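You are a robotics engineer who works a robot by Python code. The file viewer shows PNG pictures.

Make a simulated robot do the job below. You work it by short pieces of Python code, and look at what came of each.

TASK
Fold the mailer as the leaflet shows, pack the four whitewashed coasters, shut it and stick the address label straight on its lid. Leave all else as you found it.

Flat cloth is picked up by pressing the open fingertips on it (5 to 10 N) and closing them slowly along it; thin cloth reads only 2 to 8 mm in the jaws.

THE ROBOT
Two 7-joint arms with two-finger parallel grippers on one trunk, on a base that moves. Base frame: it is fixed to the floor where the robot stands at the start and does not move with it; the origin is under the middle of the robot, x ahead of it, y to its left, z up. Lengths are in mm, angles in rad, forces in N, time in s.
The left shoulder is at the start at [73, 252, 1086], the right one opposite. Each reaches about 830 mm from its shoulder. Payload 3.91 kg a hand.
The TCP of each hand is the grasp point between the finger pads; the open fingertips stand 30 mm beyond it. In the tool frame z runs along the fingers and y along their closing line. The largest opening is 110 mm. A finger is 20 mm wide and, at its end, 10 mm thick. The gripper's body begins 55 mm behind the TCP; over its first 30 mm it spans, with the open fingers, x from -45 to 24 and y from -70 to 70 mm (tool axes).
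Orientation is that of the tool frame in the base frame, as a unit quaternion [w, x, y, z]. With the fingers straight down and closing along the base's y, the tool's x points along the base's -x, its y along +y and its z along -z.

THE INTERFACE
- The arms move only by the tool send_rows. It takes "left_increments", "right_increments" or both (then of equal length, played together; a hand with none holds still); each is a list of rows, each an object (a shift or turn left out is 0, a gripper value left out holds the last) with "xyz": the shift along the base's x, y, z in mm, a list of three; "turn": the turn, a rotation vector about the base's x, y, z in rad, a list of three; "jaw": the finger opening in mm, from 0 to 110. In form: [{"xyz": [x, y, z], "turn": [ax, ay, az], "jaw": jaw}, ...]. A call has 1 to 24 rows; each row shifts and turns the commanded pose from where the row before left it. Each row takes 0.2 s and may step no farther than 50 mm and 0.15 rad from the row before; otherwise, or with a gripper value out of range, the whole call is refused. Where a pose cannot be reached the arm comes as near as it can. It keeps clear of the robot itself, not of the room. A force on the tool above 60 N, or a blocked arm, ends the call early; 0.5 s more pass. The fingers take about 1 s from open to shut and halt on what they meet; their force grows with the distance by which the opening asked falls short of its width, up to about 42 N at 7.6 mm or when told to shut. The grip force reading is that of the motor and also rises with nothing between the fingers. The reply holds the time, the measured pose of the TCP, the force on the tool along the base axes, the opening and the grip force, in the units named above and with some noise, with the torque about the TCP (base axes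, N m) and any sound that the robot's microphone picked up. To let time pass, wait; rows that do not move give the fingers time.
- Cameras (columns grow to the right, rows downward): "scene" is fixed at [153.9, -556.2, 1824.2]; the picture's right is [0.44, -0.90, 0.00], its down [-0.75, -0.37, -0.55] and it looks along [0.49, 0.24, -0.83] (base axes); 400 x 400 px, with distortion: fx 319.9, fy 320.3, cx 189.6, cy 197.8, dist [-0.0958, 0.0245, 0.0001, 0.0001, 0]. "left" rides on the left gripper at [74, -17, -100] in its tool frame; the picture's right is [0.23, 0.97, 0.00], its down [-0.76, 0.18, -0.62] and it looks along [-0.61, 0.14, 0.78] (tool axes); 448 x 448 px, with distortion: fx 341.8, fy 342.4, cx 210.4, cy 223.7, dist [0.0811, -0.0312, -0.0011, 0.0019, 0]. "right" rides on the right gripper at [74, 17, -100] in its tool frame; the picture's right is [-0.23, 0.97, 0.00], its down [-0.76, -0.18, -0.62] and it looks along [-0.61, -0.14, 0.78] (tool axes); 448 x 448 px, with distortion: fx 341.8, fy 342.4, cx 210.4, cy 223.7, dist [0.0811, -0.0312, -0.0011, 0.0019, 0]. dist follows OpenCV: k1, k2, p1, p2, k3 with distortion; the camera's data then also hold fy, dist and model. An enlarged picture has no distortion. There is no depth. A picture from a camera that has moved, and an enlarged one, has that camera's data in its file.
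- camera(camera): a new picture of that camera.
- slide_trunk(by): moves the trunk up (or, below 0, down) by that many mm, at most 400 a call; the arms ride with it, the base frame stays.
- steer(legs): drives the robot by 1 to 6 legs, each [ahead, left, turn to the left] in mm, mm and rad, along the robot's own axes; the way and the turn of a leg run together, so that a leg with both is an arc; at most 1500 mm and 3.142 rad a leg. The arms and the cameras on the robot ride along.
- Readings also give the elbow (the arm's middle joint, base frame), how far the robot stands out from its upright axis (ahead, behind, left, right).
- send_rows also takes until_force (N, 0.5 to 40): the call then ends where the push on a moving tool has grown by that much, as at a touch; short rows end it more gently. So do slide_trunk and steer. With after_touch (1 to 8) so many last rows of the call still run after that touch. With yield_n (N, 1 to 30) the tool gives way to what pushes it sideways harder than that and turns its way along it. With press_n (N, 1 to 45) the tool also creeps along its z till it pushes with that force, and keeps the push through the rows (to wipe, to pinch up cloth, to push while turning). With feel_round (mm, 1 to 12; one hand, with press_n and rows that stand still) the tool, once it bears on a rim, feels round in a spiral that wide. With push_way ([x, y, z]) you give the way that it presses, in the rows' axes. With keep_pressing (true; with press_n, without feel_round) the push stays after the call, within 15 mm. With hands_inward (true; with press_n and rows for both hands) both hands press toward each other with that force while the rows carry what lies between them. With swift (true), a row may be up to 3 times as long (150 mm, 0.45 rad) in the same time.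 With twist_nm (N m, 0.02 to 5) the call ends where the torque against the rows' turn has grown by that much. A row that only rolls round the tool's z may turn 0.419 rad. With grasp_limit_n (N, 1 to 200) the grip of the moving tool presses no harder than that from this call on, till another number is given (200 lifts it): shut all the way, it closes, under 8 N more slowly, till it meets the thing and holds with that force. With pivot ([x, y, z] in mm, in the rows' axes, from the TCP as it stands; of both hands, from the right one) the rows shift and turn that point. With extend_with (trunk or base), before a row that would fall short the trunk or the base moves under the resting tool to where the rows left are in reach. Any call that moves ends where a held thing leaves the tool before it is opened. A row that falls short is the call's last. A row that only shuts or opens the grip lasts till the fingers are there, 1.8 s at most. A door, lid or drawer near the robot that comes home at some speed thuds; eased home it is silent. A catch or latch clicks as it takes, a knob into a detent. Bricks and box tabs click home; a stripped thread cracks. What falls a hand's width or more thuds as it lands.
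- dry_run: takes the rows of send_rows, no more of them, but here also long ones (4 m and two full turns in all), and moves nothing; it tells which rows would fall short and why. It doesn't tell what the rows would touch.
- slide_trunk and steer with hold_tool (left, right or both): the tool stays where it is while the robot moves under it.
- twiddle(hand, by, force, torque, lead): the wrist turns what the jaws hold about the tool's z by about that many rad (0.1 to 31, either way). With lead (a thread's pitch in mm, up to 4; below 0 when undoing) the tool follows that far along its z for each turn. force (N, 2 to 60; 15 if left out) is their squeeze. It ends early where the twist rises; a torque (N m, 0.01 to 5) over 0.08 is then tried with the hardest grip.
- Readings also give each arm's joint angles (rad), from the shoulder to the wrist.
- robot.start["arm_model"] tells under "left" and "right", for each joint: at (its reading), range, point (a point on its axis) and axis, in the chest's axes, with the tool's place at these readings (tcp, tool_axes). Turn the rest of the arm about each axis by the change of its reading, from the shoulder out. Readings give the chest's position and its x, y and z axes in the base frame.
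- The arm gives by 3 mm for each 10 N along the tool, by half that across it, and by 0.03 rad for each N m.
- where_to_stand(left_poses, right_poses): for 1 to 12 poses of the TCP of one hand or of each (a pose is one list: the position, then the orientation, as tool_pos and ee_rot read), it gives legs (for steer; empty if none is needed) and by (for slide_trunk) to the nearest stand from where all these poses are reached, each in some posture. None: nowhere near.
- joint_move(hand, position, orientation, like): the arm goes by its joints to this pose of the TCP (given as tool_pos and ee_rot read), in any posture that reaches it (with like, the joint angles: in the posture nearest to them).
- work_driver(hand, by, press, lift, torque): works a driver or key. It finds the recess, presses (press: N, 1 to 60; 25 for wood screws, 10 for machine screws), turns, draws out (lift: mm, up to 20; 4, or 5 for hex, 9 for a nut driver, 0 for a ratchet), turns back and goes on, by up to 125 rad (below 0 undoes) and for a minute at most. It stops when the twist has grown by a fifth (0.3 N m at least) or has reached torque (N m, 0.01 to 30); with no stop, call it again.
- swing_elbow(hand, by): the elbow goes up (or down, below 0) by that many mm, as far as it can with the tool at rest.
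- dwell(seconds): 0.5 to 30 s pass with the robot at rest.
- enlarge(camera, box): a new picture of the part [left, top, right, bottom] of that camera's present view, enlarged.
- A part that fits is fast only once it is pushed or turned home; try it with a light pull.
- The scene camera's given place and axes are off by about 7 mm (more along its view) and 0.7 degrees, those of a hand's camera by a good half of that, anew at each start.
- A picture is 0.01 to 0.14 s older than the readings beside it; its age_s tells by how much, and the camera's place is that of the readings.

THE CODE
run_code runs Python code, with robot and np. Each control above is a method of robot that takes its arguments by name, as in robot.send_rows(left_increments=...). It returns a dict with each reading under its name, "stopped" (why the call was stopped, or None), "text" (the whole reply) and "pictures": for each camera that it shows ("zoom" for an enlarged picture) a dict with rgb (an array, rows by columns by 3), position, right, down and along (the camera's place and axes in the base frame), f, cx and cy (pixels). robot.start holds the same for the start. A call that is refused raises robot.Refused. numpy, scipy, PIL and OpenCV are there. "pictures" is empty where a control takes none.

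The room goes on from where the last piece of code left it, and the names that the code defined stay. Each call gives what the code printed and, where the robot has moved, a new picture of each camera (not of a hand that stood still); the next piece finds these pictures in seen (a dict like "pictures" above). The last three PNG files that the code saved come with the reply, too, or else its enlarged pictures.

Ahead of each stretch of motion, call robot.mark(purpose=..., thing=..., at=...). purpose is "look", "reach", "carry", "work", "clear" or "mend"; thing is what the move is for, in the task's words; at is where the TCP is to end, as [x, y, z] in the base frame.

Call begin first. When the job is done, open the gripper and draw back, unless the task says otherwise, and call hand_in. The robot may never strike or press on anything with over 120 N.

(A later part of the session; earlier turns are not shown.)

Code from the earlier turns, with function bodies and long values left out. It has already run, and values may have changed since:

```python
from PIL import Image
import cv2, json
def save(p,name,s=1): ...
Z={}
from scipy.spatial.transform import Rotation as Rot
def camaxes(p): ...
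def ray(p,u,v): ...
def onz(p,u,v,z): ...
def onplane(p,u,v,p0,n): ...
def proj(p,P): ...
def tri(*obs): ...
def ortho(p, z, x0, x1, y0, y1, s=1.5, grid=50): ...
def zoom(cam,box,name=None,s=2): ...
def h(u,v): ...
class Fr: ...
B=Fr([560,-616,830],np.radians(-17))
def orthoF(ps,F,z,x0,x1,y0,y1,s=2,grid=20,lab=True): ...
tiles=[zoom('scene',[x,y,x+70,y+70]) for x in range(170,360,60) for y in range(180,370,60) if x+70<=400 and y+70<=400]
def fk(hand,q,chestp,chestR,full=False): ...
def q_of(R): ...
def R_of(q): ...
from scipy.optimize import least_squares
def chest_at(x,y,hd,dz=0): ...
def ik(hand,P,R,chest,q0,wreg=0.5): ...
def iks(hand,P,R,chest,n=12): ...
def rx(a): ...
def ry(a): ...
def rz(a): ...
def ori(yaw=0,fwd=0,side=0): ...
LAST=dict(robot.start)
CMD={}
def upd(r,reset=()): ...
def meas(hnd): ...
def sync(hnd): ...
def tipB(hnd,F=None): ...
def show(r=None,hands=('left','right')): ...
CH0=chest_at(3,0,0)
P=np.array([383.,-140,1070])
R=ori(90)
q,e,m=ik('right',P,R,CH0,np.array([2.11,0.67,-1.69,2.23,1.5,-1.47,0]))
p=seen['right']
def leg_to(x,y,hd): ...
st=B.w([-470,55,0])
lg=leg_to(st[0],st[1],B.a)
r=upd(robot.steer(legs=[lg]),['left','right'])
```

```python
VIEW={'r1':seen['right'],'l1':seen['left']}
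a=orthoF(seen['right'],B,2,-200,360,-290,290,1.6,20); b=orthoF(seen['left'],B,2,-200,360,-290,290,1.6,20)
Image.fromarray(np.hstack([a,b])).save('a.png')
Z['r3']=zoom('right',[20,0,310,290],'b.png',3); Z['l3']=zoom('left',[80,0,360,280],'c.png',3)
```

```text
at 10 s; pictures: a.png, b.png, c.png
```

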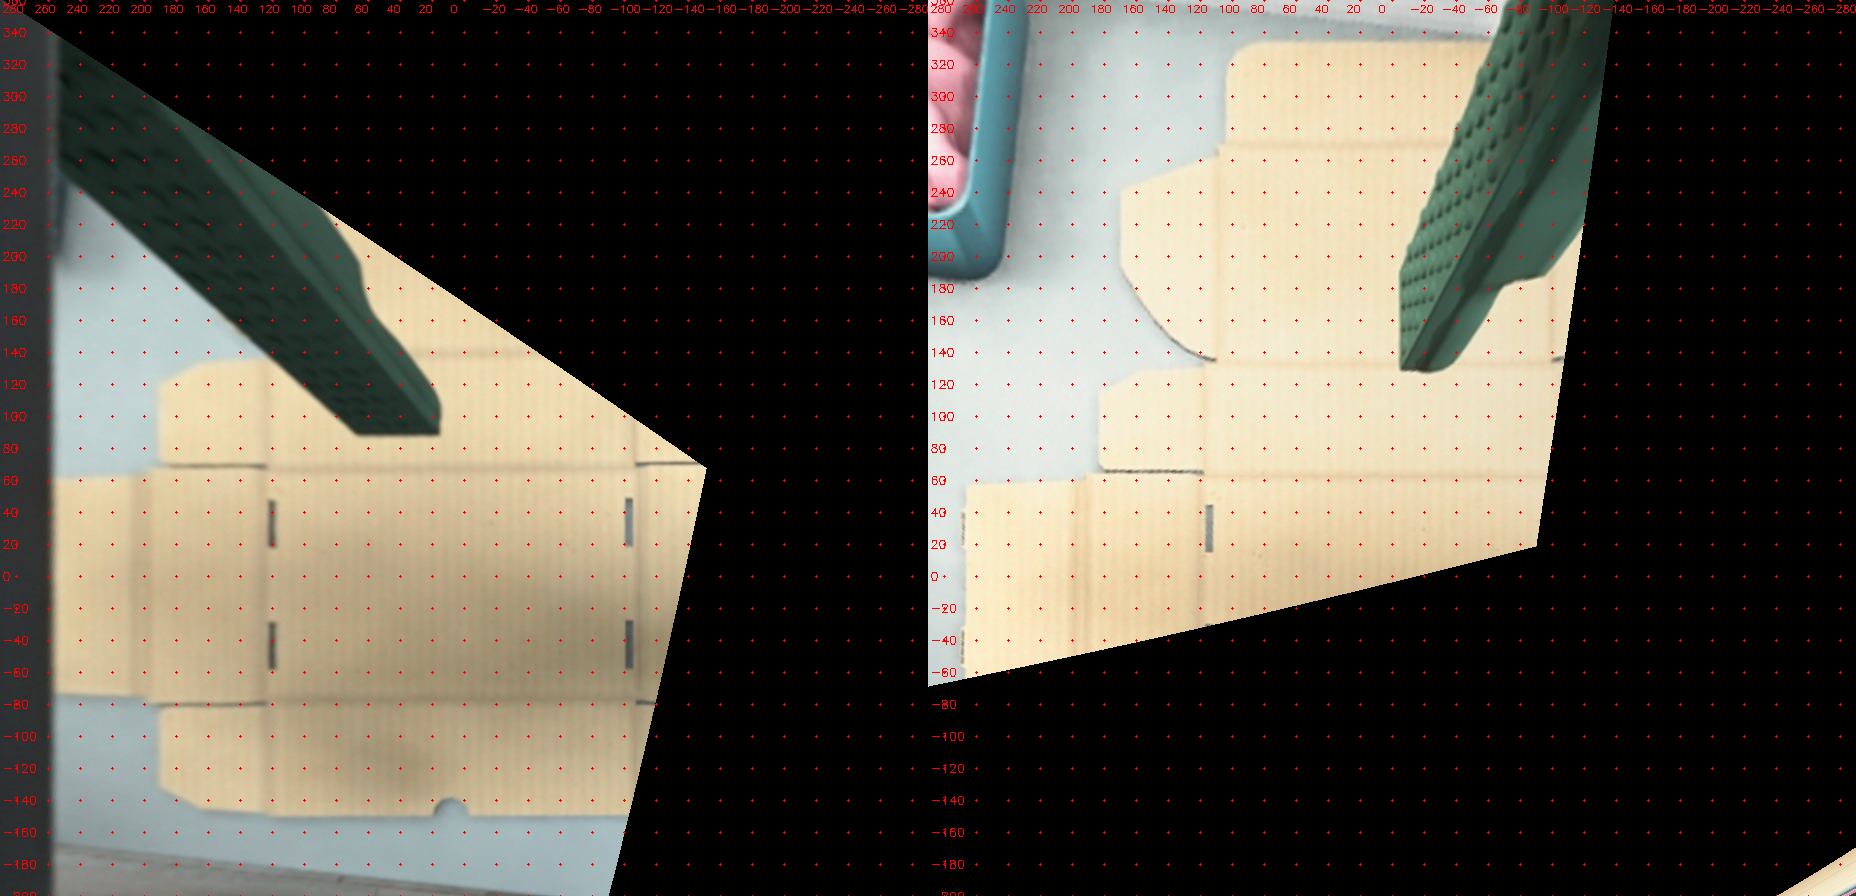

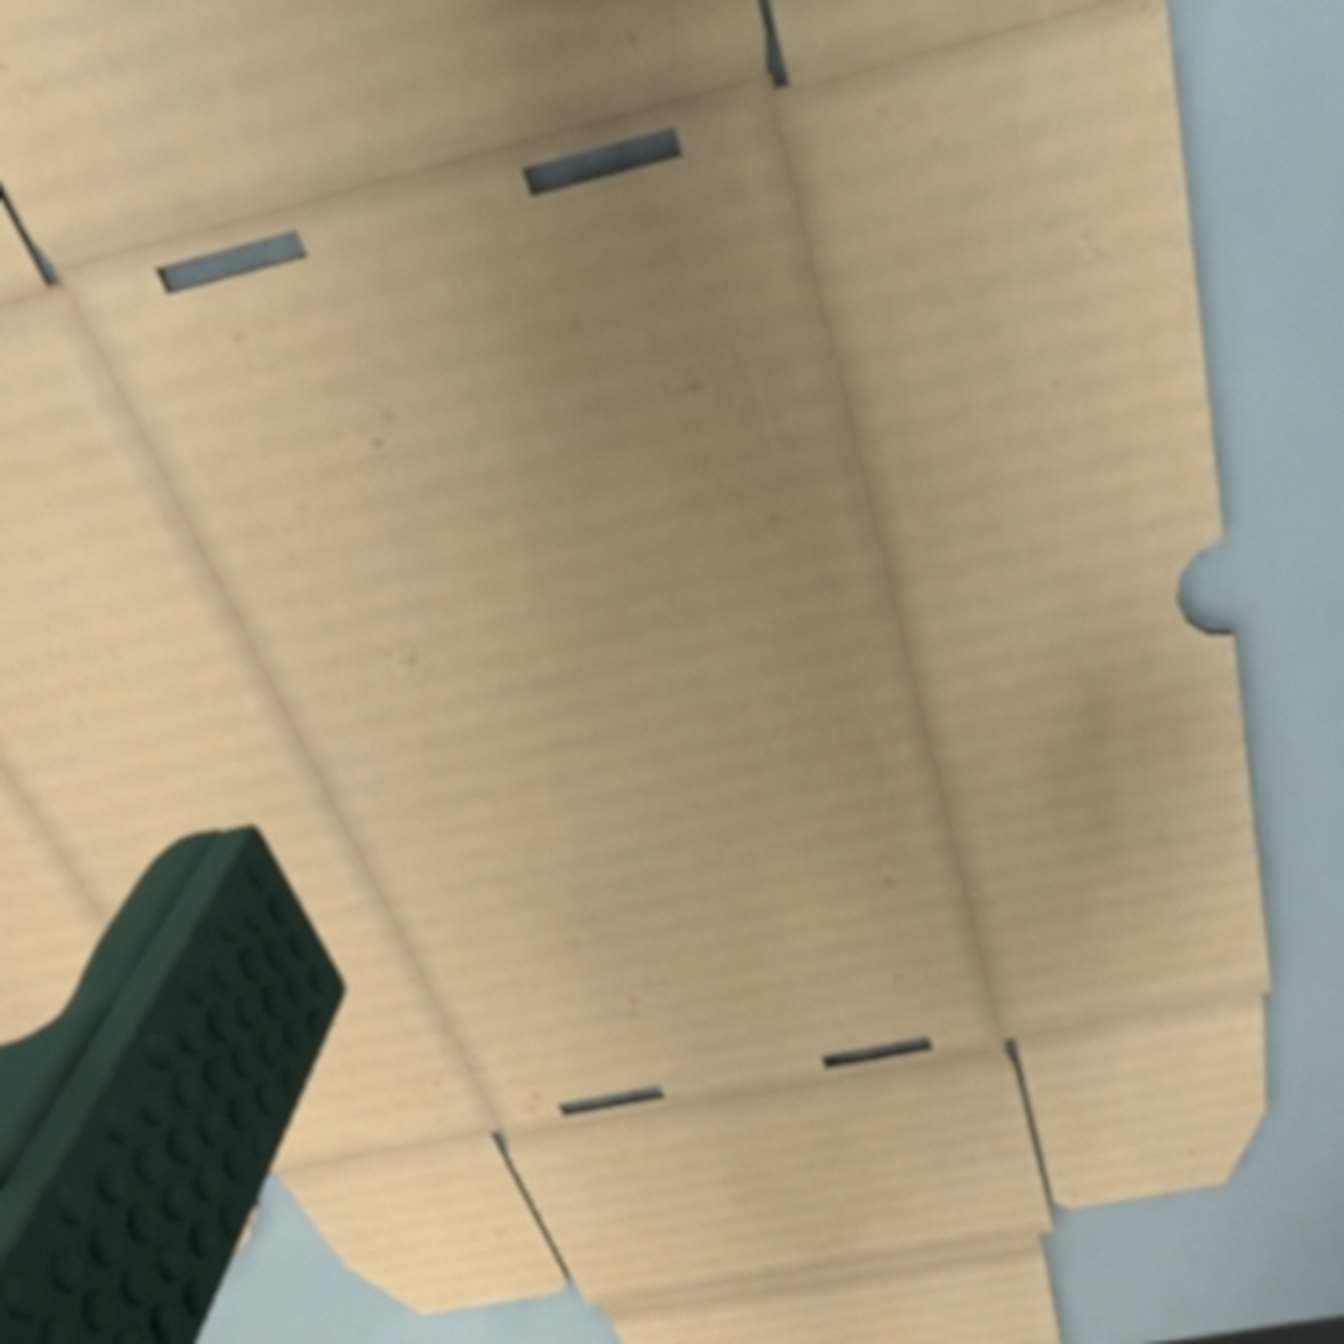

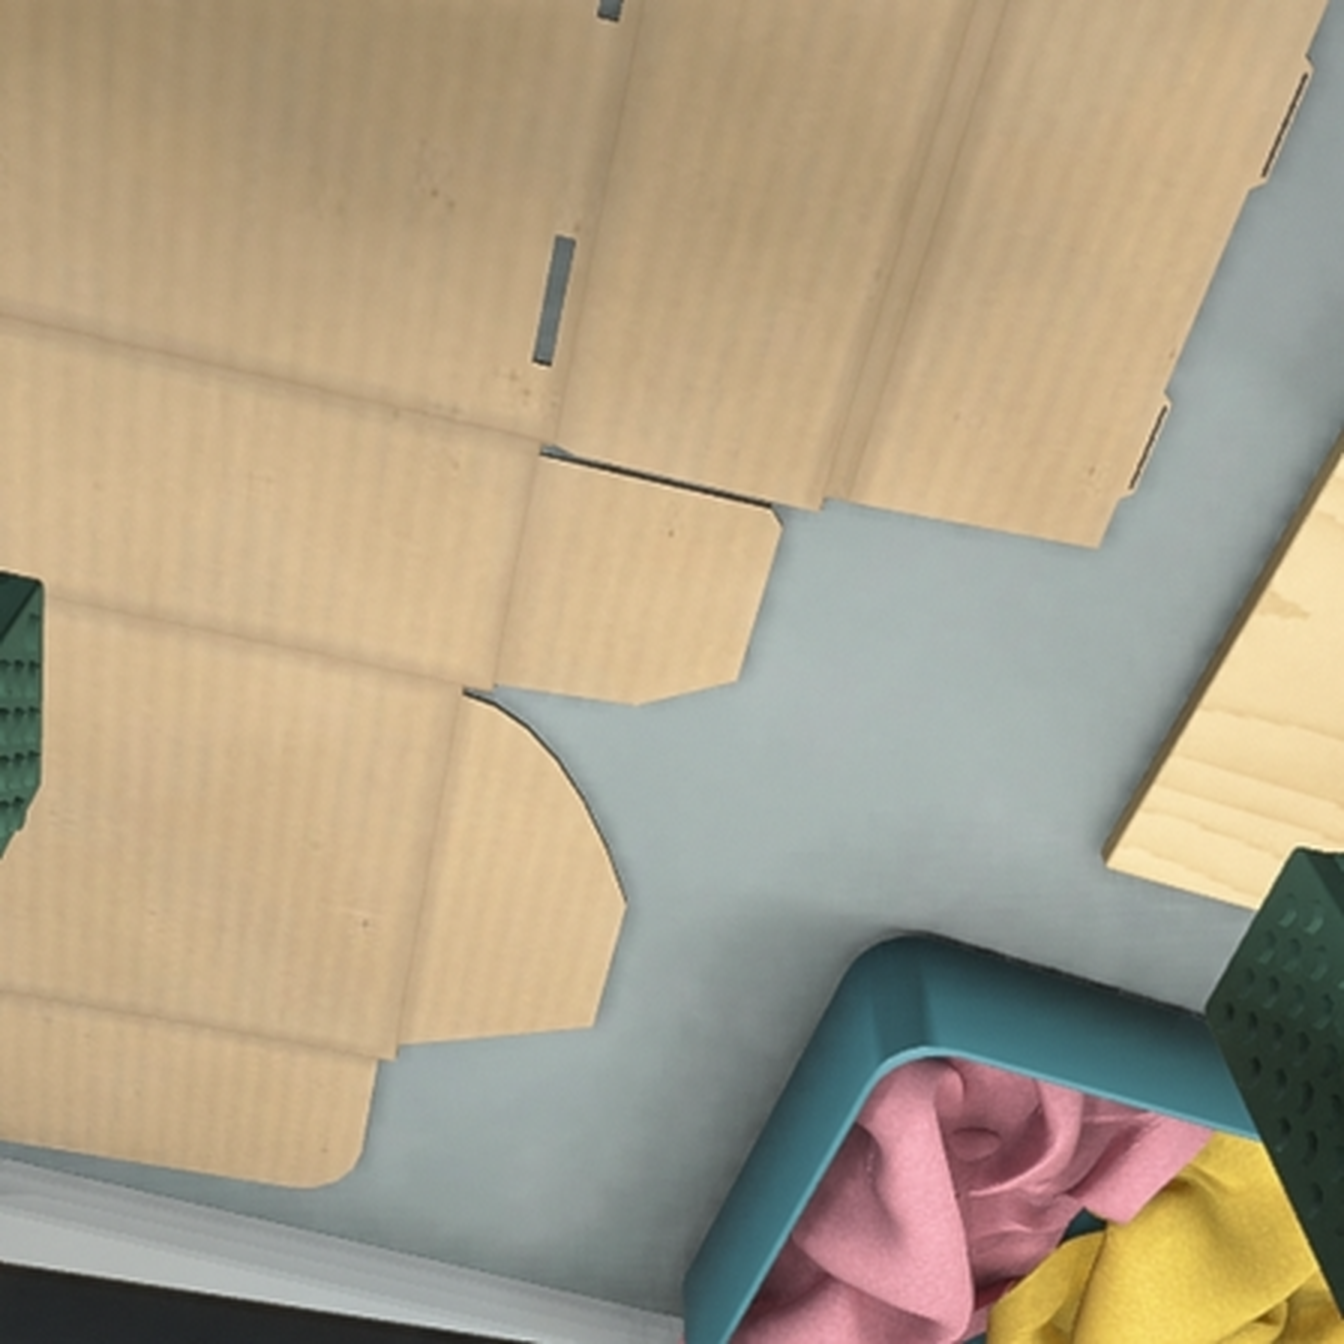

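```python
from scipy.spatial.transform import Slerp
JAW={'left':110.,'right':110.}
def cur(hnd,F=None):
    F=F or B; p,R=meas(hnd); return F.l(p+30*R[:,2]),F.R.T@R,JAW[hnd]
def dense(hnd,wps,F=None,step=30,astep=0.12,jstep=18,n=None):
    """wps: (tip, R or None, jaw or None[, rows]) in frame F -> list of (tip,R,jaw) per row"""
    p,R,j=cur(hnd,F); out=[]
    for w in wps:
        p1=np.array(w[0],float) if w[0] is not None else p; R1=w[1] if len(w)>1 and w[1] is not None else R; j1=w[2] if len(w)>2 and w[2] is not None else j
        rv=Rot.from_matrix(R1@R.T).as_rotvec()
        k=w[3] if len(w)>3 else max(1,int(np.ceil(max(np.linalg.norm(p1-p)/step,np.linalg.norm(rv)/astep,abs(j1-j)/jstep)-1e-6)))
        for i in range(1,k+1):
            t=i/k; out.append((p+(p1-p)*t,Rot.from_rotvec(rv*t).as_matrix()@R,j+(j1-j)*t))
        p,R,j=p1,R1,j1
    return out
def to_rows(hnd,ds,F=None):
    F=F or B; p,R=meas(hnd); j=JAW[hnd]; rows=[]
    for tp,Rb,jj in ds:
        R1=F.R@Rb; p1=F.w(tp)-30*R1[:,2]
        row={'xyz':[round(float(x),3) for x in p1-p],'turn':[round(float(x),5) for x in Rot.from_matrix(R1@R.T).as_rotvec()]}
        if abs(jj-j)>1e-6: row['jaw']=round(float(jj),2)
        rows.append(row); p,R,j=p1,R1,jj
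    return rows
def build(left=None,right=None,F=None,**kw):
    rows={}
    for hnd,w in(('left',left),('right',right)):
        if w is not None: rows[hnd]=to_rows(hnd,dense(hnd,w,F,**kw),F)
    n=max(len(v) for v in rows.values())
    for v in rows.values(): v+= [{'xyz':[0,0,0]} for _ in range(n-len(v))]
    return rows
def dry(rows):
    n=len(next(iter(rows.values())))
    t=robot.dry_run(**{k+'_increments':v[:24] for k,v in rows.items()})['text']; return n,t
def send(rows,check=True,quiet=False,**kw):
    n=len(next(iter(rows.values()))); r=None
    for i in range(0,n,24):
        a={k+'_increments':v[i:i+24] for k,v in rows.items()}
        if check:
            t=robot.dry_run(**a)['text']
            if t!='every row is in reach': print('DRY:',t); raise RuntimeError('dry run')
        r=upd(robot.send_rows(**a,**kw))
        for k,v in rows.items():
            for row in v[i:i+24]:
                if 'jaw' in row: JAW[k]=row['jaw']
        if r['stopped']: break
    if not quiet: show(r,tuple(rows.keys()))
    return r
def mark(purpose,thing,tip,R=None,F=None):
    F=F or B; z=np.array([0,0,-1.]) if R is None else R[:,2]
    robot.mark(purpose=purpose,thing=thing,at=[round(float(x),1) for x in F.w(np.array(tip,float)-30*z)])
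RH=ori(0,15); RW=ori(90,2)
print(RW[:,1],RW[:,2])
rows=build(left=[([8,70,40],RH,70,10)],right=[([-101,-90,40],RW,110,10)])
print(dry(rows))
mark('reach','mailer floor and front wall',[-101,-90,40],RW)
r=send(rows)
```

```text
[-1.    0.   -0.03] [ 0.03  0.   -1.  ]
(10, 'every row is in reach')
stopped: None ["left joints allow a turn about the tool's z of: [1.396, -4.712]", "right joints allow a turn about the tool's z of: [2.967, -2.967]"]
  left tip [ 9.8 69.5 40.2] z [ 0.26 -0.   -0.97] y [-0.  1. -0.] F [-0.7 -0.1 -0.2] jaw 70.2 g 0.1 q [ 2.24  0.27 -1.72  1.87 -1.75  1.43 -1.52]
  right tip [-99.8 -89.2  39.7] z [ 0.04 -0.   -1.  ] y [-1.   -0.   -0.04] F [ 0.   0.2 -0.1] jaw 109.8 g 0.1 q [ 2.26  0.76 -1.72  2.33  1.58 -1.46 -0.01]
at 12 s; pictures: scene, right, left
```

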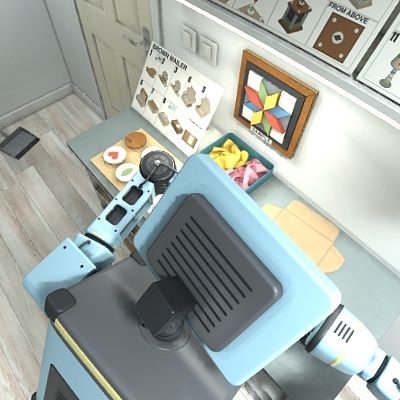

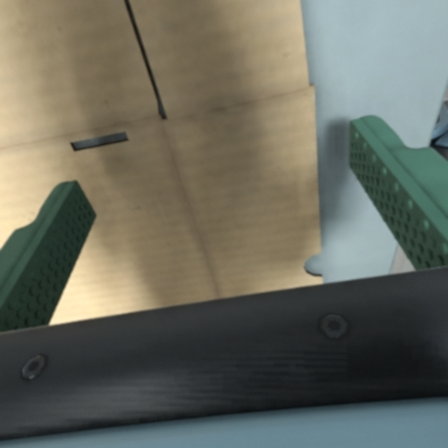

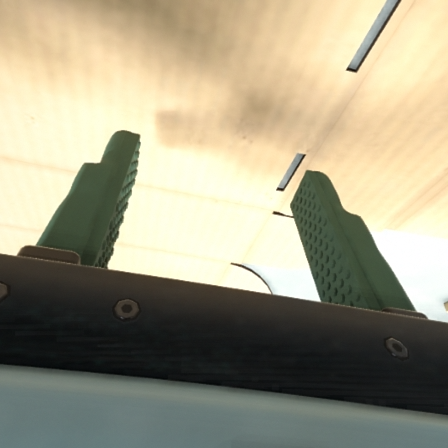

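```python
VIEW['r2']=seen['right'];VIEW['l2']=seen['left']
def cardness(im):
    f=cv2.GaussianBlur(im.astype(np.float32),(0,0),1.5); return np.clip((f[...,0]-f[...,2])/(f[...,0]+f[...,2]+60),0,0.08)
X0,X1,Y0,Y1,SS=-180,380,-300,300,4
TPL=cardness(orthoF([Z['all'],Z['box']]+tiles,B,2,X0,X1,Y0,Y1,SS,0))
FE=[(s*37,t*109) for s in(1,-1) for t in(1,-1)]+[(-73,113),(-73,-113),(72,113),(72,-113),(-135,0),(142,106),(142,-106),(122,179),(-124,179),(-124,-179),(122,-179),(75,182),(-76,182),(64,262),(-66,262),(64,-262),(-66,-262),(250,166),(250,-166),(274,104),(335,92)]
def match(p,hw=13,sr=14):
    I=cardness(orthoF(p,B,2,X0,X1,Y0,Y1,SS,0)); raw=orthoF(p,B,2,X0,X1,Y0,Y1,SS,0); out=[]
    for u,v in FE:
        r0=int((X1-u)*SS);c0=int((Y1-v)*SS);hh=(hw+6 if abs(abs(u)-37)<1 else hw)*SS;h2=hw*SS;s=sr*SS
        t=TPL[r0-hh:r0+hh,c0-h2:c0+h2]; w=I[r0-hh-s:r0+hh+s,c0-h2-s:c0+h2+s]
        if w.shape!=(2*(hh+s),2*(h2+s)): continue
        m=cv2.matchTemplate(w,t,cv2.TM_CCOEFF_NORMED); _,mx,_,loc=cv2.minMaxLoc(m)
        du,dv=-(loc[1]-s)/SS,-(loc[0]-s)/SS
        pr=raw[r0-hh+loc[1]-s:r0+hh+loc[1]-s,c0-h2+loc[0]-s:c0+h2+loc[0]-s]
        if mx>0.72 and (pr.sum(2)==0).mean()<0.02 and ((pr[...,1].astype(int)-pr[...,0]>8)&(pr[...,1].astype(int)-pr[...,2]>6)).mean()<0.02 and max(abs(du),abs(dv))<sr-1:
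            out.append(((u,v),proj(p,B.w([u+du,v+dv,2]))[0],du,dv,mx))
    return out
OBS=[]
for nm,cam,p in [('r0','right',Z['r1']),('r1','right',Z['r3']),('r2','right',VIEW['r2']),('l1','left',Z['l3']),('l2','left',VIEW['l2'])]:
    ms=match(p); print(nm,[(m[0],m[2],m[3],round(m[4],2)) for m in ms])
    OBS+=[(cam,p,m[0],m[1]) for m in ms]
pr=zoom('right',[50,165,120,235]);pr2=zoom('right',[335,100,405,170]);pl=zoom('left',[95,115,165,185]);pl2=zoom('left',[275,155,345,225])
FZ=[pr,pr2,pl,pl2]
ims=[]
for p,hnd in zip(FZ,['right','right','left','left']):
    im=cv2.resize(p['rgb'],(896,896),interpolation=cv2.INTER_CUBIC); P,R=meas(hnd); w=LAST[hnd+'_gripper_width']/2
    for sx in(-10,10):
        for sy in(-w,w,-w-10,w+10):
            uv=proj(p,P+R@np.array([sx,sy,30]))[0]*2+0.5
            if abs(uv).max()<3000: cv2.drawMarker(im,(int(uv[0]),int(uv[1])),(255,0,0),cv2.MARKER_CROSS,14,1)
    ims.append(im)
Image.fromarray(np.hstack(ims[:2])).save('a.png');Image.fromarray(np.hstack(ims[2:])).save('b.png')
POSE2={h_:meas(h_) for h_ in('left','right')}
```

```text
r0 [((37, 109), 0.75, 1.0, 0.94), ((142, 106), 1.5, 3.5, 0.91), ((122, 179), 2.0, 2.0, 1.0), ((-124, 179), -0.5, 1.0, 1.0), ((75, 182), 1.75, 2.0, 0.97), ((-76, 182), 0.0, 1.25, 0.99), ((64, 262), 1.75, 2.5, 1.0), ((-66, 262), 0.0, 2.0, 1.0)]
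r1 [((37, 109), -4.5, 11.0, 0.86), ((37, -109), -3.0, 6.5, 0.99), ((-37, 109), -7.0, 10.75, 0.8), ((-37, -109), -4.75, 6.0, 0.99), ((-73, 113), -6.5, 11.0, 0.84), ((-73, -113), -5.25, 6.75, 0.84), ((72, 113), -3.5, 11.75, 0.78), ((-135, 0), -7.0, 8.25, 1.0), ((-124, 179), -7.5, 12.25, 0.99), ((75, 182), -3.75, 12.5, 0.99), ((-76, 182), -6.25, 12.25, 0.99)]
r2 [((-37, -109), -1.0, 10.5, 0.98), ((-73, -113), -3.25, 9.5, 0.96)]
l1 [((37, 109), -6.75, 5.75, 0.99), ((72, 113), -6.5, 5.75, 0.98), ((142, 106), -7.0, 5.75, 0.99), ((122, 179), -6.75, 5.5, 1.0), ((75, 182), -6.5, 5.5, 1.0), ((64, 262), -6.25, 5.25, 1.0), ((250, 166), -7.25, 5.0, 1.0), ((274, 104), -7.25, 5.0, 1.0), ((335, 92), -7.5, 4.75, 1.0)]
l2 [((-37, 109), 4.75, 11.5, 0.75)]
at 12 s; pictures: a.png, b.png
```

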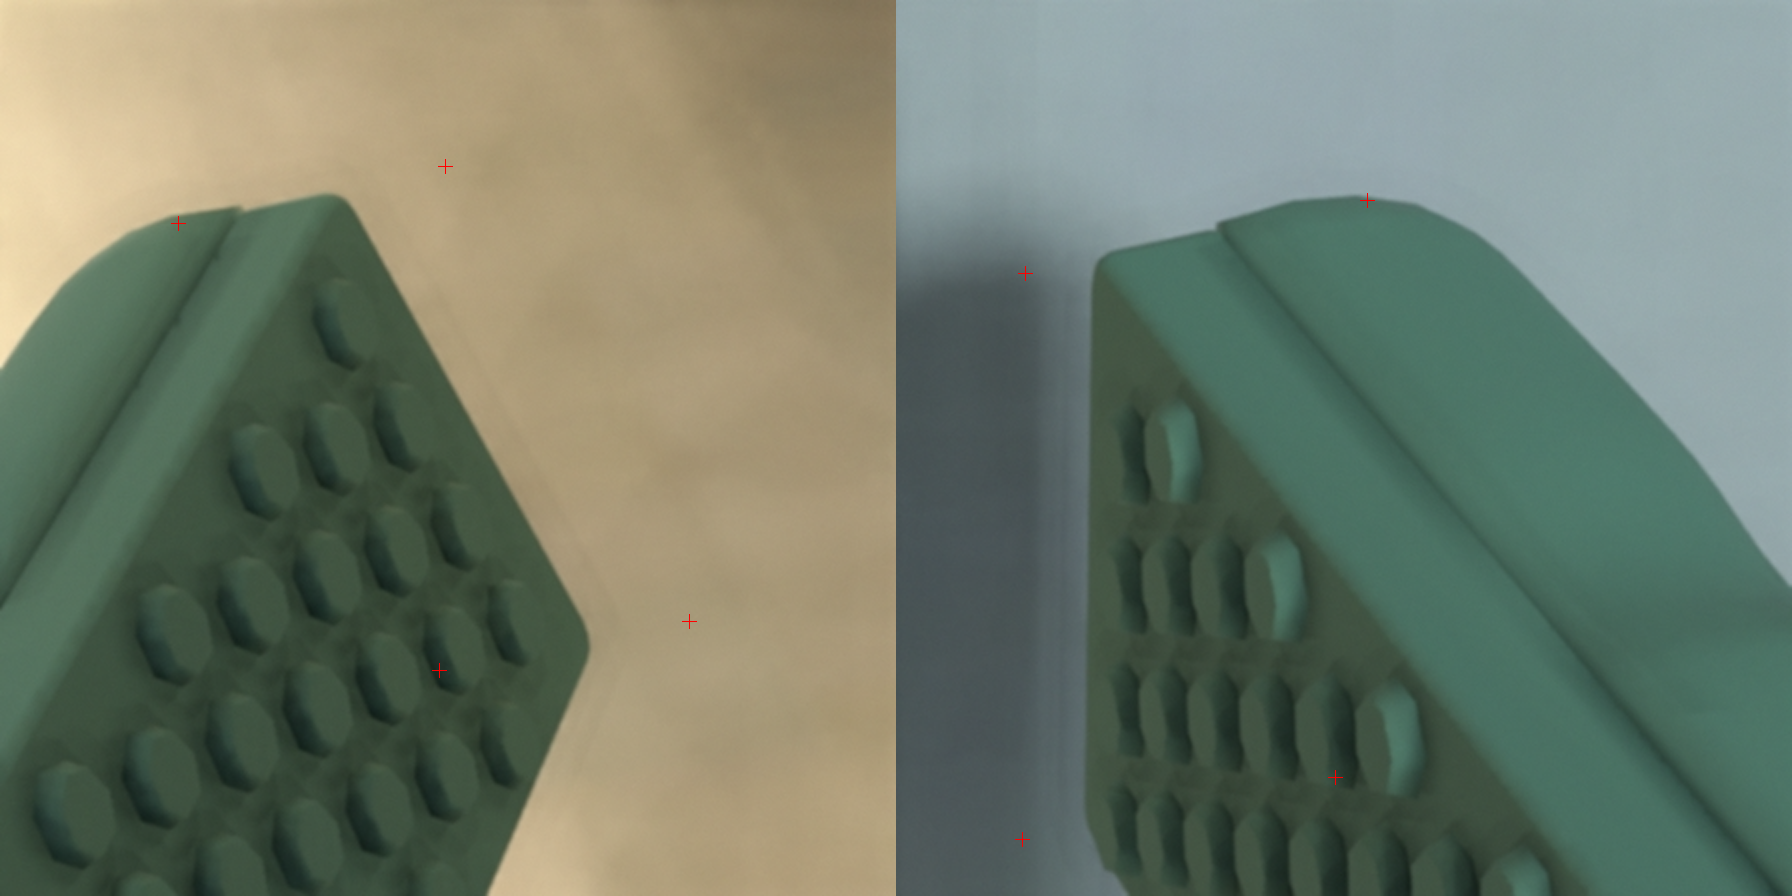

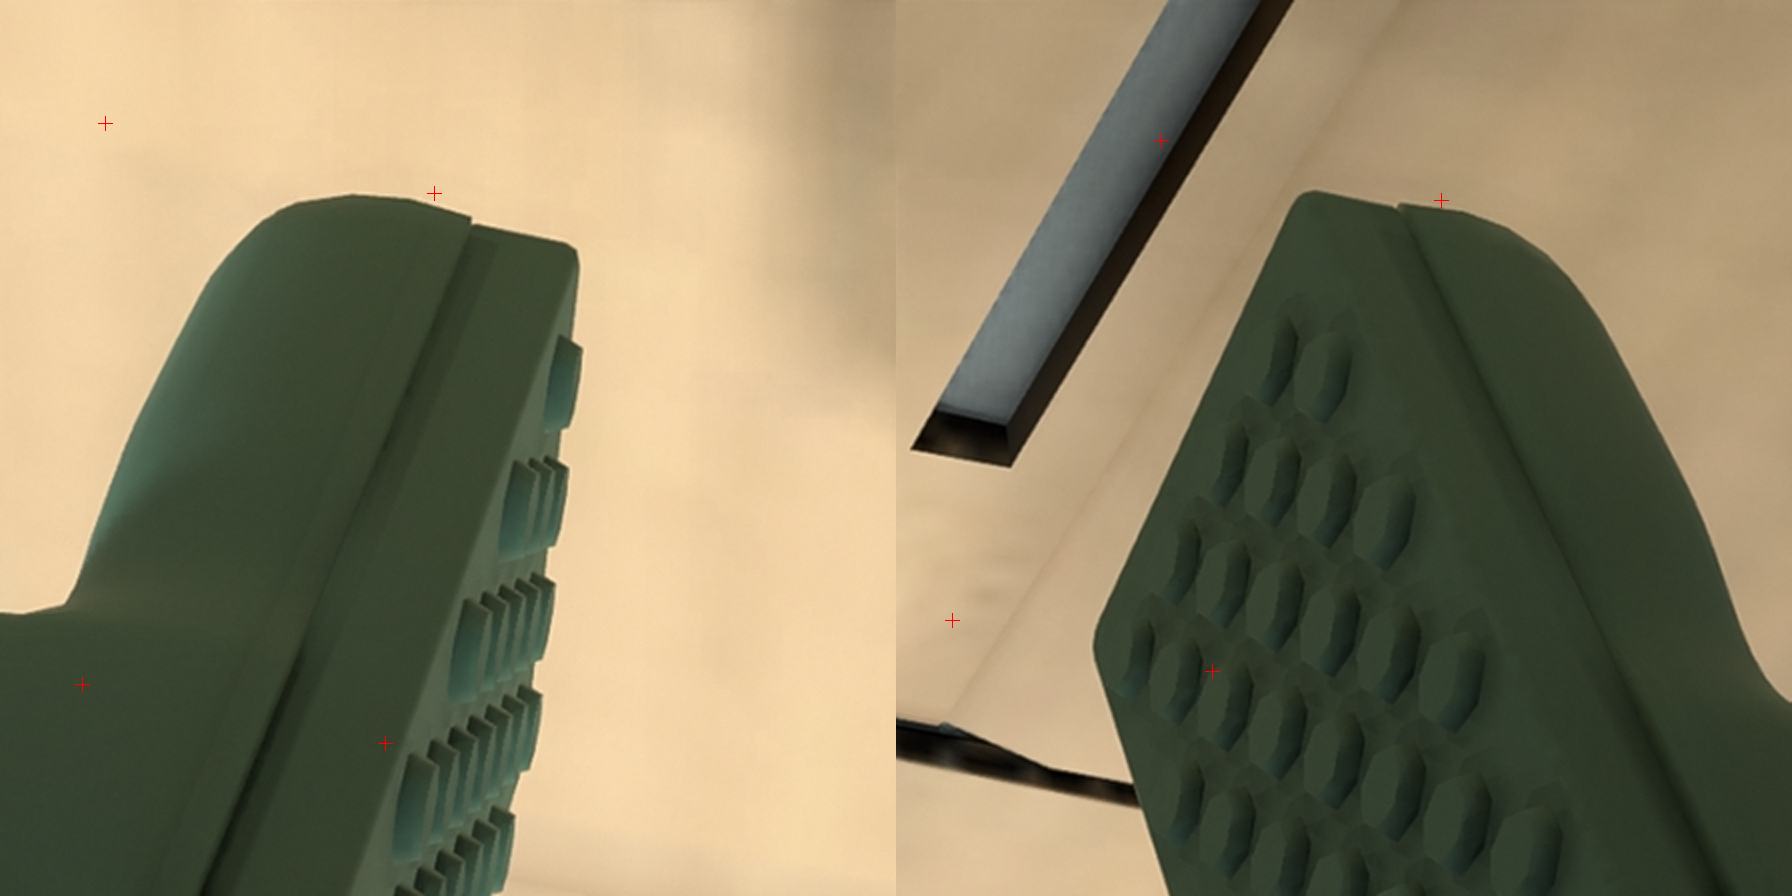

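```python
Z['l2a']=zoom('left',[220,0,440,220],'a.png',3)
mark('work','hold the mailer floor down',[8,70,2],RH)
r=send(build(left=[([8,70,12],RH,None,2)]),quiet=True)
r=send(build(left=[([8,70,-8],RH,None,8)]),until_force=3)
```

```text
stopped: stopped in row 2 (left hand): the force on the tool changed by as much as was asked; the commanded pose now lies on the row's line, as far along as the tool got ["left joints allow a turn about the tool's z of: [1.396, -4.712]", "stopped in row 2 (left hand): the force on the tool changed by as much as was asked; the commanded pose now lies on the row's line, as far along as the tool got"]
  left tip [ 7.5 71.  15.8] z [ 0.26 -0.   -0.96] y [-0.  1. -0.] F [-0.  -0.5  2.6] jaw 70.2 g 0.0 q [ 2.2   0.26 -1.75  1.87 -1.8   1.41 -1.49]
at 14 s; pictures: scene, left, a.png
```

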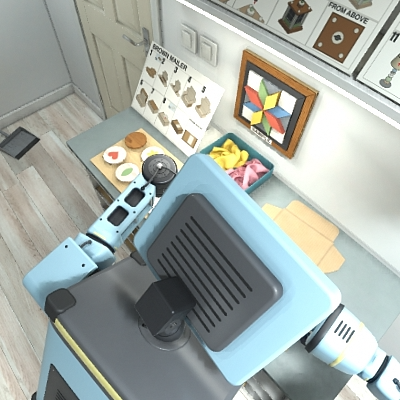

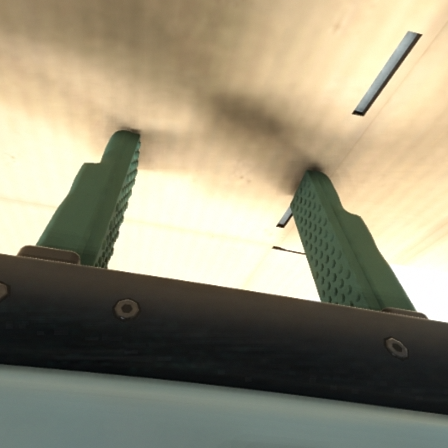

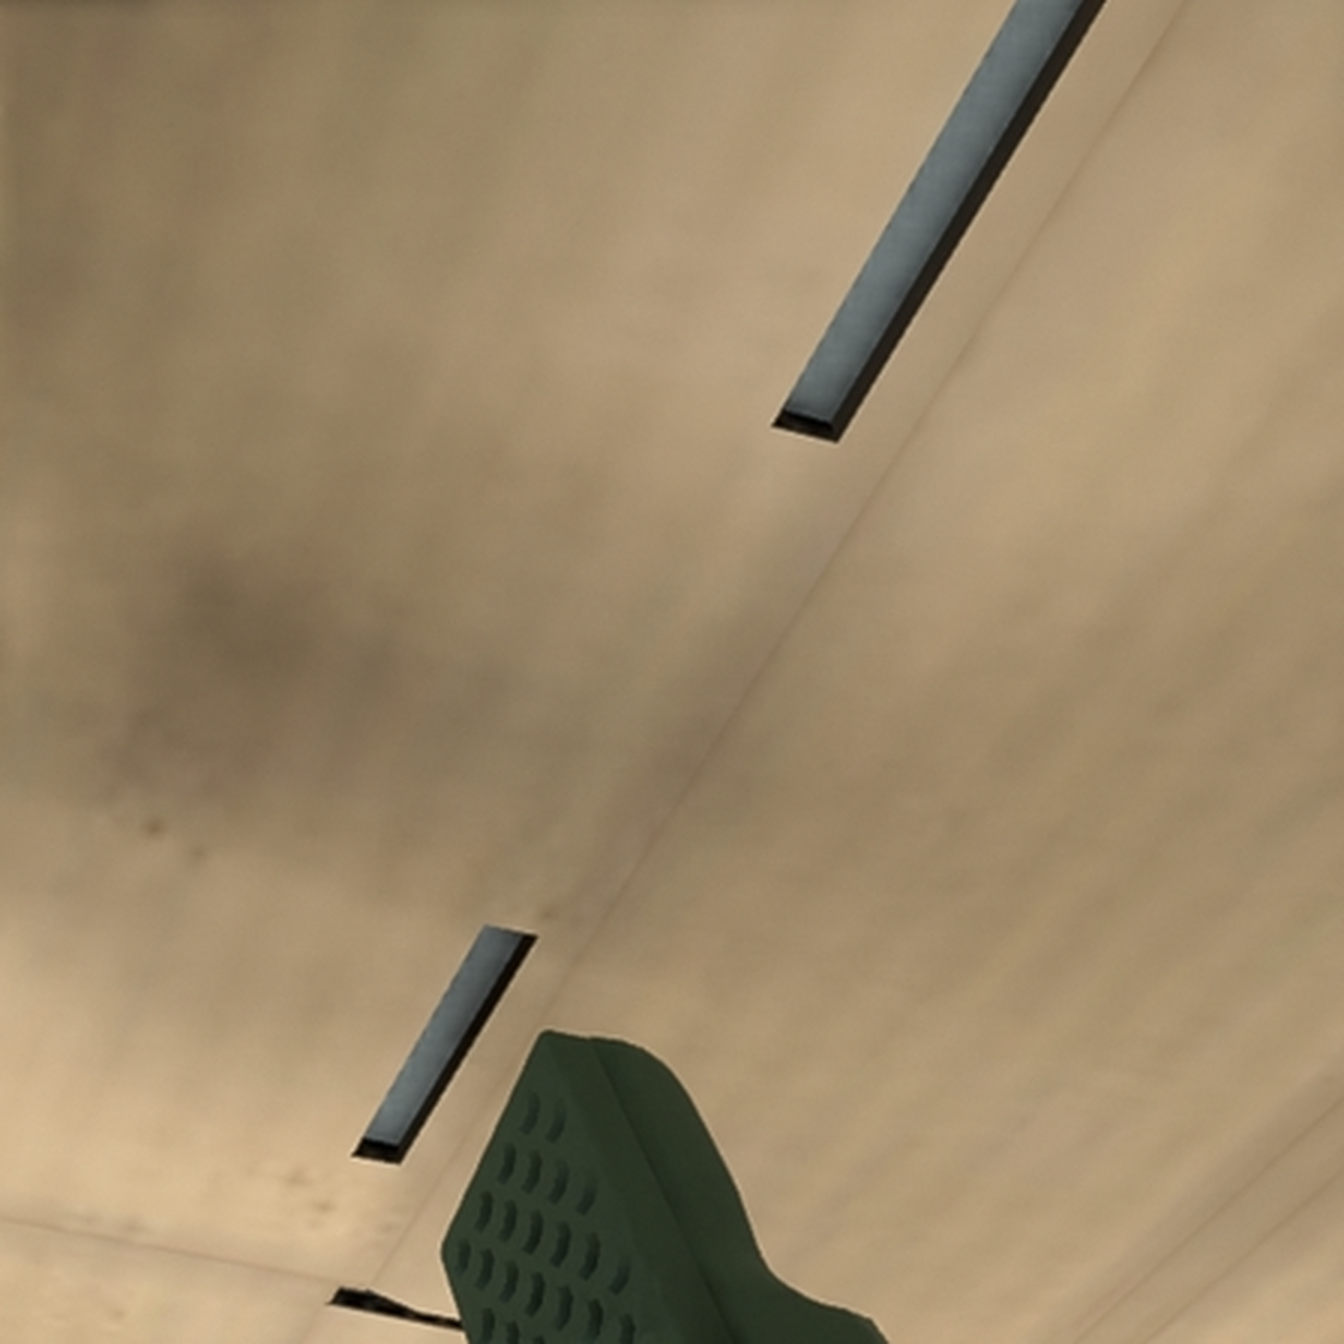

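```python
def adj(p,c):
    q=dict(p); A=camaxes(p); U,_,Vt=np.linalg.svd(A); A=U@Vt
    q['position']=np.array(p['position'])+A.T@c[:3]
    A2=(A.T@Rot.from_rotvec(c[3:6]).as_matrix()).T
    q['right'],q['down'],q['along']=A2; return q
OBS=[o for o in OBS if o[1] is not VIEW['l2']]
t3=lambda u,v:np.array([(u+.5)/3-.5,(v+.5)/3-.5]); t2=lambda u,v:np.array([(u+.5)/2-.5,(v+.5)/2-.5])
for uv,P in [((772,427),(-23.2,106.4)),((838,442),(-23.2,111.4)),((485,925),(21.8,106.4)),((538,936),(21.8,111.4)),((351,1157),(51.4,106.4)),((402,1164),(51.4,111.4))]:
    OBS.append(('left',Z['l2a'],P,t3(*uv)))
pl3=seen['left']
for uv,P in [((407.5,31),(-52.7,106.4)),((422,34.5),(-52.7,111.4)),((351.5,113),(-23.2,106.4)),((363,115.5),(-23.2,111.4))]:
    OBS.append(('left',pl3,P,np.array(uv)))
FOB=[('right',FZ[0],(10,-55.3),t2(343,190)),('right',FZ[0],(-10,-55.3),t2(593,645)),('right',FZ[1],(10,55.3),t2(198,256)),('right',FZ[1],(-10,55.3),t2(190,822)),
     ('left',FZ[2],(10,-35.5),t2(580,245)),('left',FZ[3],(10,35.5),t2(407,187)),('left',FZ[3],(-10,35.5),t2(194,642))]
SOB=[(f,proj(Z['box'],B.w([f[0],f[1],2]))[0]) for f in FE]
def unpack(x): return dict(right=x[0:6],left=x[6:12],scene=x[12:18])
def mod(x,f): 
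    F=Fr(B.o+B.d([x[18],x[19],0]),B.a+x[20]); return F.w([f[0]*(1+x[22])+x[24]*f[1],f[1]*(1+x[23]),x[21]])
def res(x):
    C=unpack(x); out=[]
    for cam,p,f,uv in OBS:
        P=mod(x,f); q=adj(p,C[cam]); d=np.linalg.norm(P-q['position'])
        out+=list((proj(q,P)[0]-uv)/p['f']*d/(0.4+0.002*d))
    for cam,p,f,uv in FOB:
        P0,R0=POSE2[cam]; P=P0+R0@np.array([f[0],f[1],30]); q=adj(p,C[cam])
        out+=list((proj(q,P)[0]-uv)/p['f']*150/0.4)
    for f,uv in SOB:
        out+=list((proj(adj(Z['box'],C['scene']),mod(x,f))[0]-uv)/Z['box']['f']*1100/1.0)
    for k,(a,b) in dict(right=(3,.006),left=(3,.006),scene=(7,.012)).items(): out+=list(C[k][:3]/a)+list(C[k][3:]/b)
    out+=[(x[21]-13.2)/0.7]
    return np.array(out)
s=least_squares(res,np.zeros(25),loss='soft_l1'); x=s.x; CAL=unpack(x)
print({k:(v[:3].round(1),np.degrees(v[3:]).round(2)) for k,v in CAL.items()}); print(x[18:22].round(2),np.degrees(x[20]),x[22:]*100)
e=res(x); print(np.round(e[:2*len(OBS)+2*len(FOB)].reshape(-1,2).T,1))
```

```text
{'right': (array([ 1.7, -1.7,  5.8]), array([-0.23, -0.35,  0.19])), 'left': (array([-5.5, -1.8, -0.6]), array([-0.24,  0.34,  0.24])), 'scene': (array([-3.2,  1.1,  9.8]), array([-0.  , -0.06,  0.16]))}
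[-7.98  5.37 -0.   10.88] -0.11850024032648136 [-1.93 -1.85  0.03]
[[-0.3 -1.5 -0.2 -0.5 -0.4 -0.4 -0.1 -0.2  0.1  0.4 -0.7  0.4  0.3  0.4  0.2  0.7  0.5  0.4  0.7 -0.8 -0.2 -0.  -0.1 -0.3  0.   0.2  0.4  0.1  0.   0.1  0.5  0.8  0.3  0.7  0.3  0.2 -0.4 -0.1 -0.4
   0.1  0.3  1.4 -0.6 -0.3 -0.8  0.1 -0.5]
 [ 0.4  0.3  0.1  0.3  0.   0.3 -0.   0.3 -0.  -0.2  0.2  0.1 -0.1 -1.1 -0.4 -0.1 -0.2 -0.2 -0.1 -0.3  0.4  0.1 -0.1  0.3  0.1 -0.  -0.2  0.3  0.4  0.5 -1.  -0.6 -0.8 -0.7 -0.8 -0.5  1.1  1.3  1.2
   1.4 -0.3  0.7 -1.2  1.  -0.7 -0.9  0.7]]
at 14 s; pictures: none, as the robot has not moved
```

```python
Bold=B; o=mod(x,(-0.7,-0.4)); B=Fr([o[0],o[1],840.],Bold.a+x[20]); print(B.o,np.degrees(B.a))
def C(p,cam): return adj(p,CAL[cam])
def Zm(cam,box,name=None,s=2): return C(zoom(cam,box,name,s),cam)
def pic(cam): return C(robot.camera(camera=cam)['pictures'][cam],cam)
r=upd(robot.send_rows(left_increments=[{'xyz':[0,0,0]}]*2,press_n=14,push_way=[0,0,-1],keep_pressing=True)); show(r)
RW=ori(90,2)
mark('reach','mailer front wall',[-91,-92,2],RW)
r=send(build(right=[([-91,-92,12],RW,None,2)]),quiet=True)
r=send(build(right=[([-91,-92,-3],RW,None,8)]),until_force=2); show(None,['left'])
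```

```text
[ 553.17 -608.7   840.  ] -17.118500240326483
stopped: None ["left joints allow a turn about the tool's z of: [1.396, -4.712]"]
  left tip [15.9 65.9  5.5] z [ 0.26 -0.   -0.96] y [-0.  1. -0.] F [ 2.6  1.1 13.8] jaw 70.1 g 0.1 q [ 2.2   0.26 -1.75  1.87 -1.8   1.41 -1.5 ]
  right tip [-90.7 -93.8  30. ] z [ 0.03  0.   -1.  ] y [-1.   -0.   -0.03] F [-0.5 -1.1  0.8] jaw 109.8 g 0.0 q [ 2.26  0.76 -1.72  2.32  1.59 -1.46 -0.01]
stopped: stopped in row 7 (right hand): the force on the tool changed by as much as was asked; the commanded pose now lies on the row's line, as far along as the tool got ["right joints allow a turn about the tool's z of: [2.967, -2.967]", "stopped in row 7 (right hand): the force on the tool changed by as much as was asked; the commanded pose now lies on the row's line, as far along as the tool got"]
  right tip [-90.  -92.2   1.5] z [ 0.03  0.   -1.  ] y [-1.   -0.   -0.03] F [-0.9  0.1  0.6] jaw 109.8 g 0.0 q [ 2.2   0.74 -1.75  2.31  1.5  -1.44  0.  ]
  left tip [15.9 65.8  5.5] z [ 0.26  0.   -0.96] y [-0.01  1.    0.  ] F [ 2.5  1.6 12.3] jaw 70.1 g 0.1 q [ 2.2   0.26 -1.75  1.87 -1.8   1.41 -1.5 ]
at 17 s; pictures: scene, right
```

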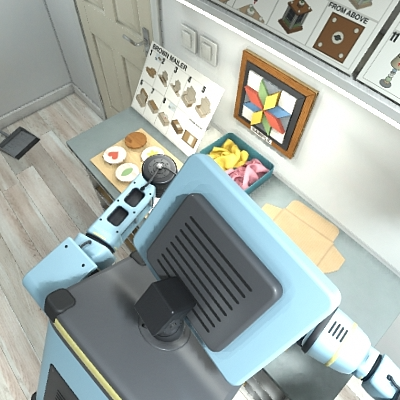

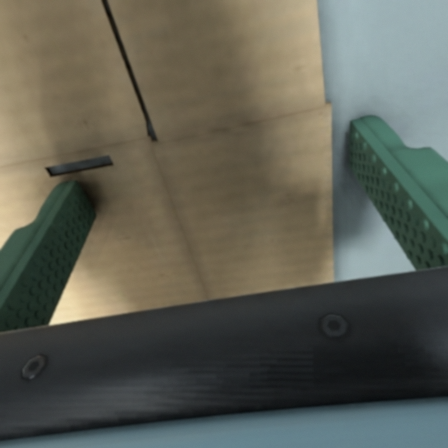

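```python
a=Zm('right',[300,85,400,185]);b=Zm('right',[35,145,135,245])
Image.fromarray(np.hstack([b['rgb'],a['rgb']])).resize((1792,896),Image.LANCZOS).save('a.png')
print(LAST['right_moment'],LAST['right_ee_rot'],B.R.T@meas('right')[1])
p=C(seen['right'],'right')
for uv in[(331,104),(333,280),(325,100),(154,140)]: print(B.l(onz(p,*uv,841.5)))
```

```text
[-0.01, -0.01, -0.01] [0.01, -0.595, 0.804, -0.012] [[ 0.   -1.    0.03]
 [-1.   -0.    0.  ]
 [-0.   -0.03 -1.  ]]
[-139.74 -109.91    1.5 ]
[-139.31  -14.      1.5 ]
[-137.71 -111.86    1.5 ]
[ -72.44 -110.96    1.5 ]
at 17 s; pictures: a.png
```

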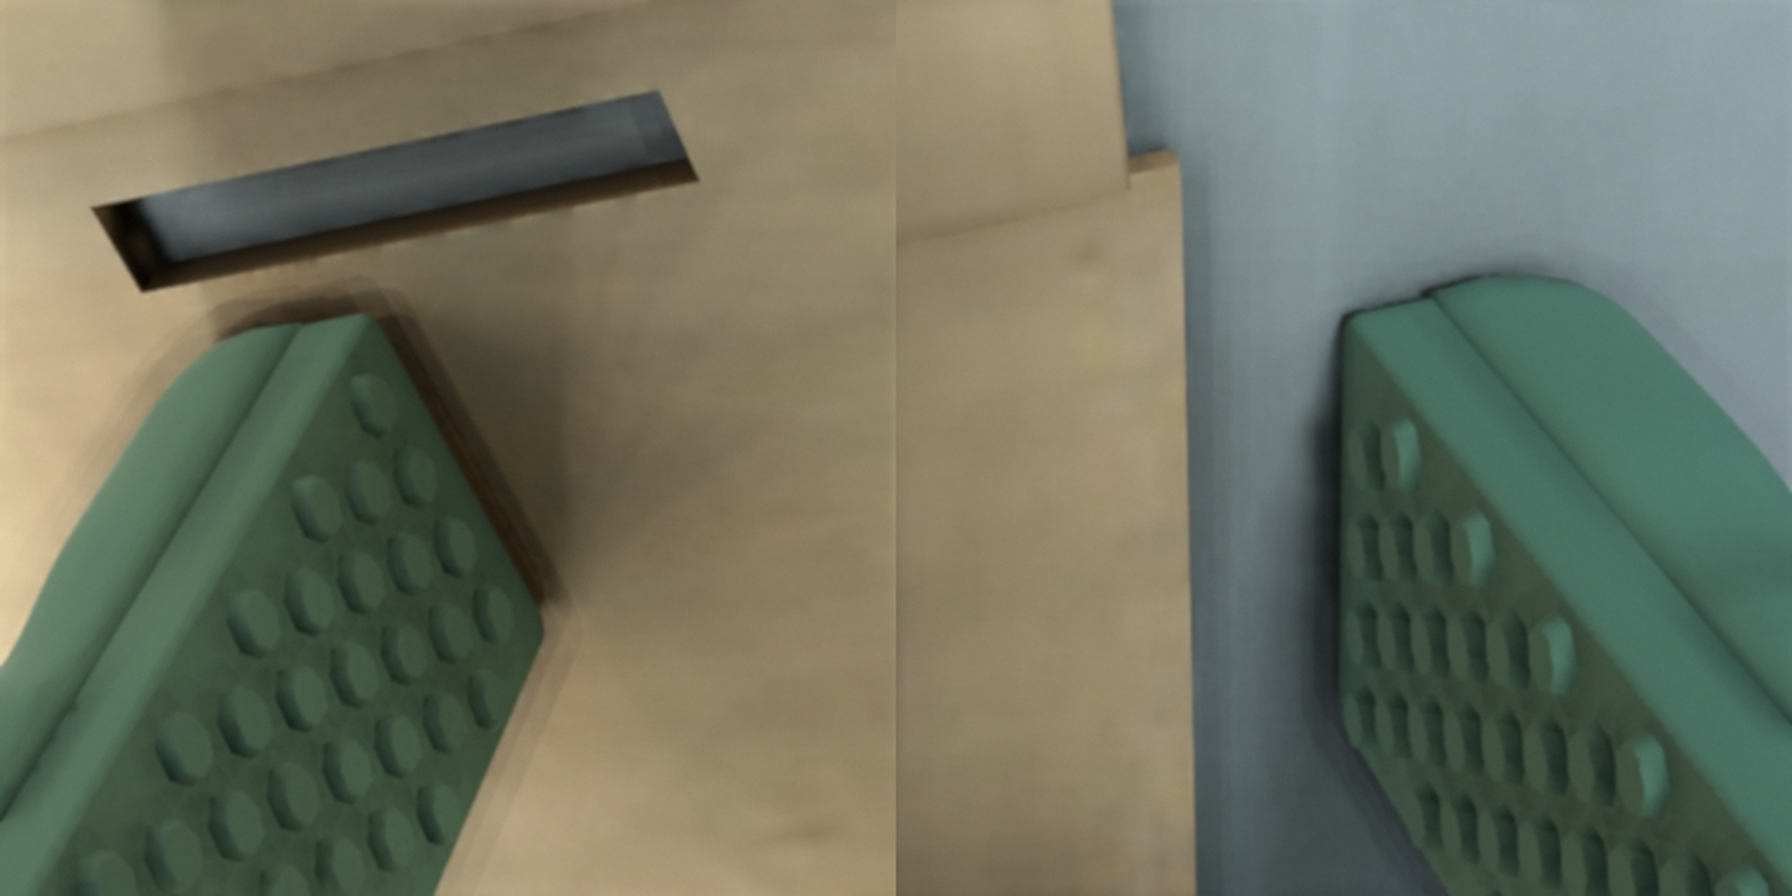

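```python
def rel(hnd,steps,F=None):
    F=F or B
    return {hnd:[{'xyz':[round(float(a),3) for a in F.d(s)]} for s in steps]}
mark('work','fold the mailer front wall up',[-75,-92,35],RW)
r=send(rel('right',[[1.0,0,0]]*9),until_force=2.5)
```

```text
stopped: stopped in row 9 (right hand): the force on the tool changed by as much as was asked; the commanded pose now lies on the row's line, as far along as the tool got ["right joints allow a turn about the tool's z of: [2.967, -2.967]", "stopped in row 9 (right hand): the force on the tool changed by as much as was asked; the commanded pose now lies on the row's line, as far along as the tool got"]
  right tip [-83.2 -90.1   3.6] z [ 0.04  0.   -1.  ] y [-1.   -0.   -0.04] F [ 0.7 -0.6  0.1] jaw 109.8 g 0.1 q [ 2.2   0.74 -1.75  2.29  1.51 -1.44 -0.02]
at 20 s; pictures: scene, right
```

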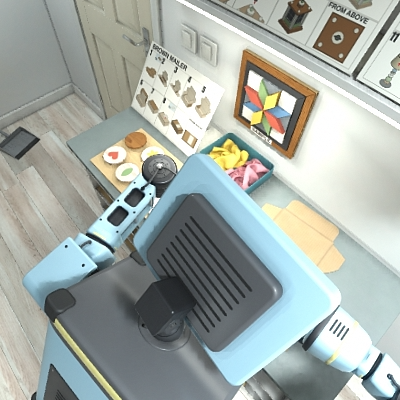

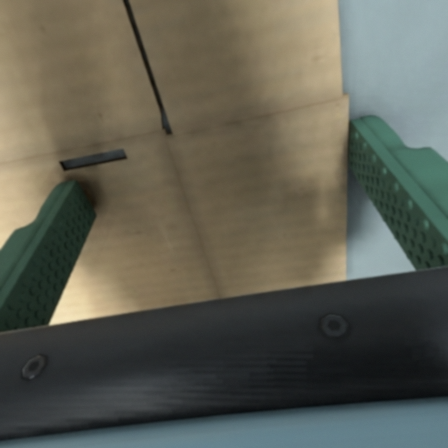

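```python
a=Zm('right',[310,85,390,165]);b=Zm('right',[35,145,135,245])
Image.fromarray(np.hstack([b['rgb'],a['rgb']])).resize((1792,896),Image.LANCZOS).save('a.png')
p=C(seen['right'],'right')
for uv in[(349,96),(346,279),(170,134)]: print(B.l(onz(p,*uv,841.5)))
print(r['text'])
```

```text
[-140.51 -110.61    1.5 ]
[-140.63  -12.64    1.5 ]
[ -74.19 -111.23    1.5 ]
t: 19.6
left_tool_pos: [580.2, -548.2, 874.4]
left_ee_rot: [0.131, 0.145, 0.981, -0.019]
left_contact_force: [2.8, -0.3, 13.5]
left_still pressing with: 14
left_moment: [0.06, -0.08, 0.03]
left_gripper_width: 70.1
left_finger_force: 0.1
left_joint angles: [2.197, 0.262, -1.752, 1.871, -1.801, 1.408, -1.494]
left_elbow: [601.2, -237.5, 1109.7]
right_tool_pos: [446.0, -670.1, 873.6]
right_ee_rot: [0.012, -0.594, 0.804, -0.014]
right_contact_force: [0.5, -0.8, 0.1]
right_moment: [0.03, 0.01, 0.02]
right_gripper_width: 109.8
right_finger_force: 0.1
right_joint angles: [2.196, 0.738, -1.747, 2.293, 1.508, -1.438, -0.019]
right_elbow: [315.2, -949.4, 1105.6]
right joints allow a turn about the tool's z of: [2.967, -2.967]
trunk travel left (down, up): [-350.0, 164.0]
robot x, y, heading: [128.6, -414.6, -0.295]
stands out: [501.0, 306.0, 368.0, 522.0]
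chest position: [179.2, -431.2, 1096.3]
chest axes: [[0.8216, -0.2534, -0.5106], [0.2947, 0.9556, -0.0001], [0.4879, -0.1504, 0.8598]]
stopped in row 9 (right hand): the force on the tool changed by as much as was asked; the commanded pose now lies on the row's line, as far along as the tool got
at 20 s; pictures: a.png
```

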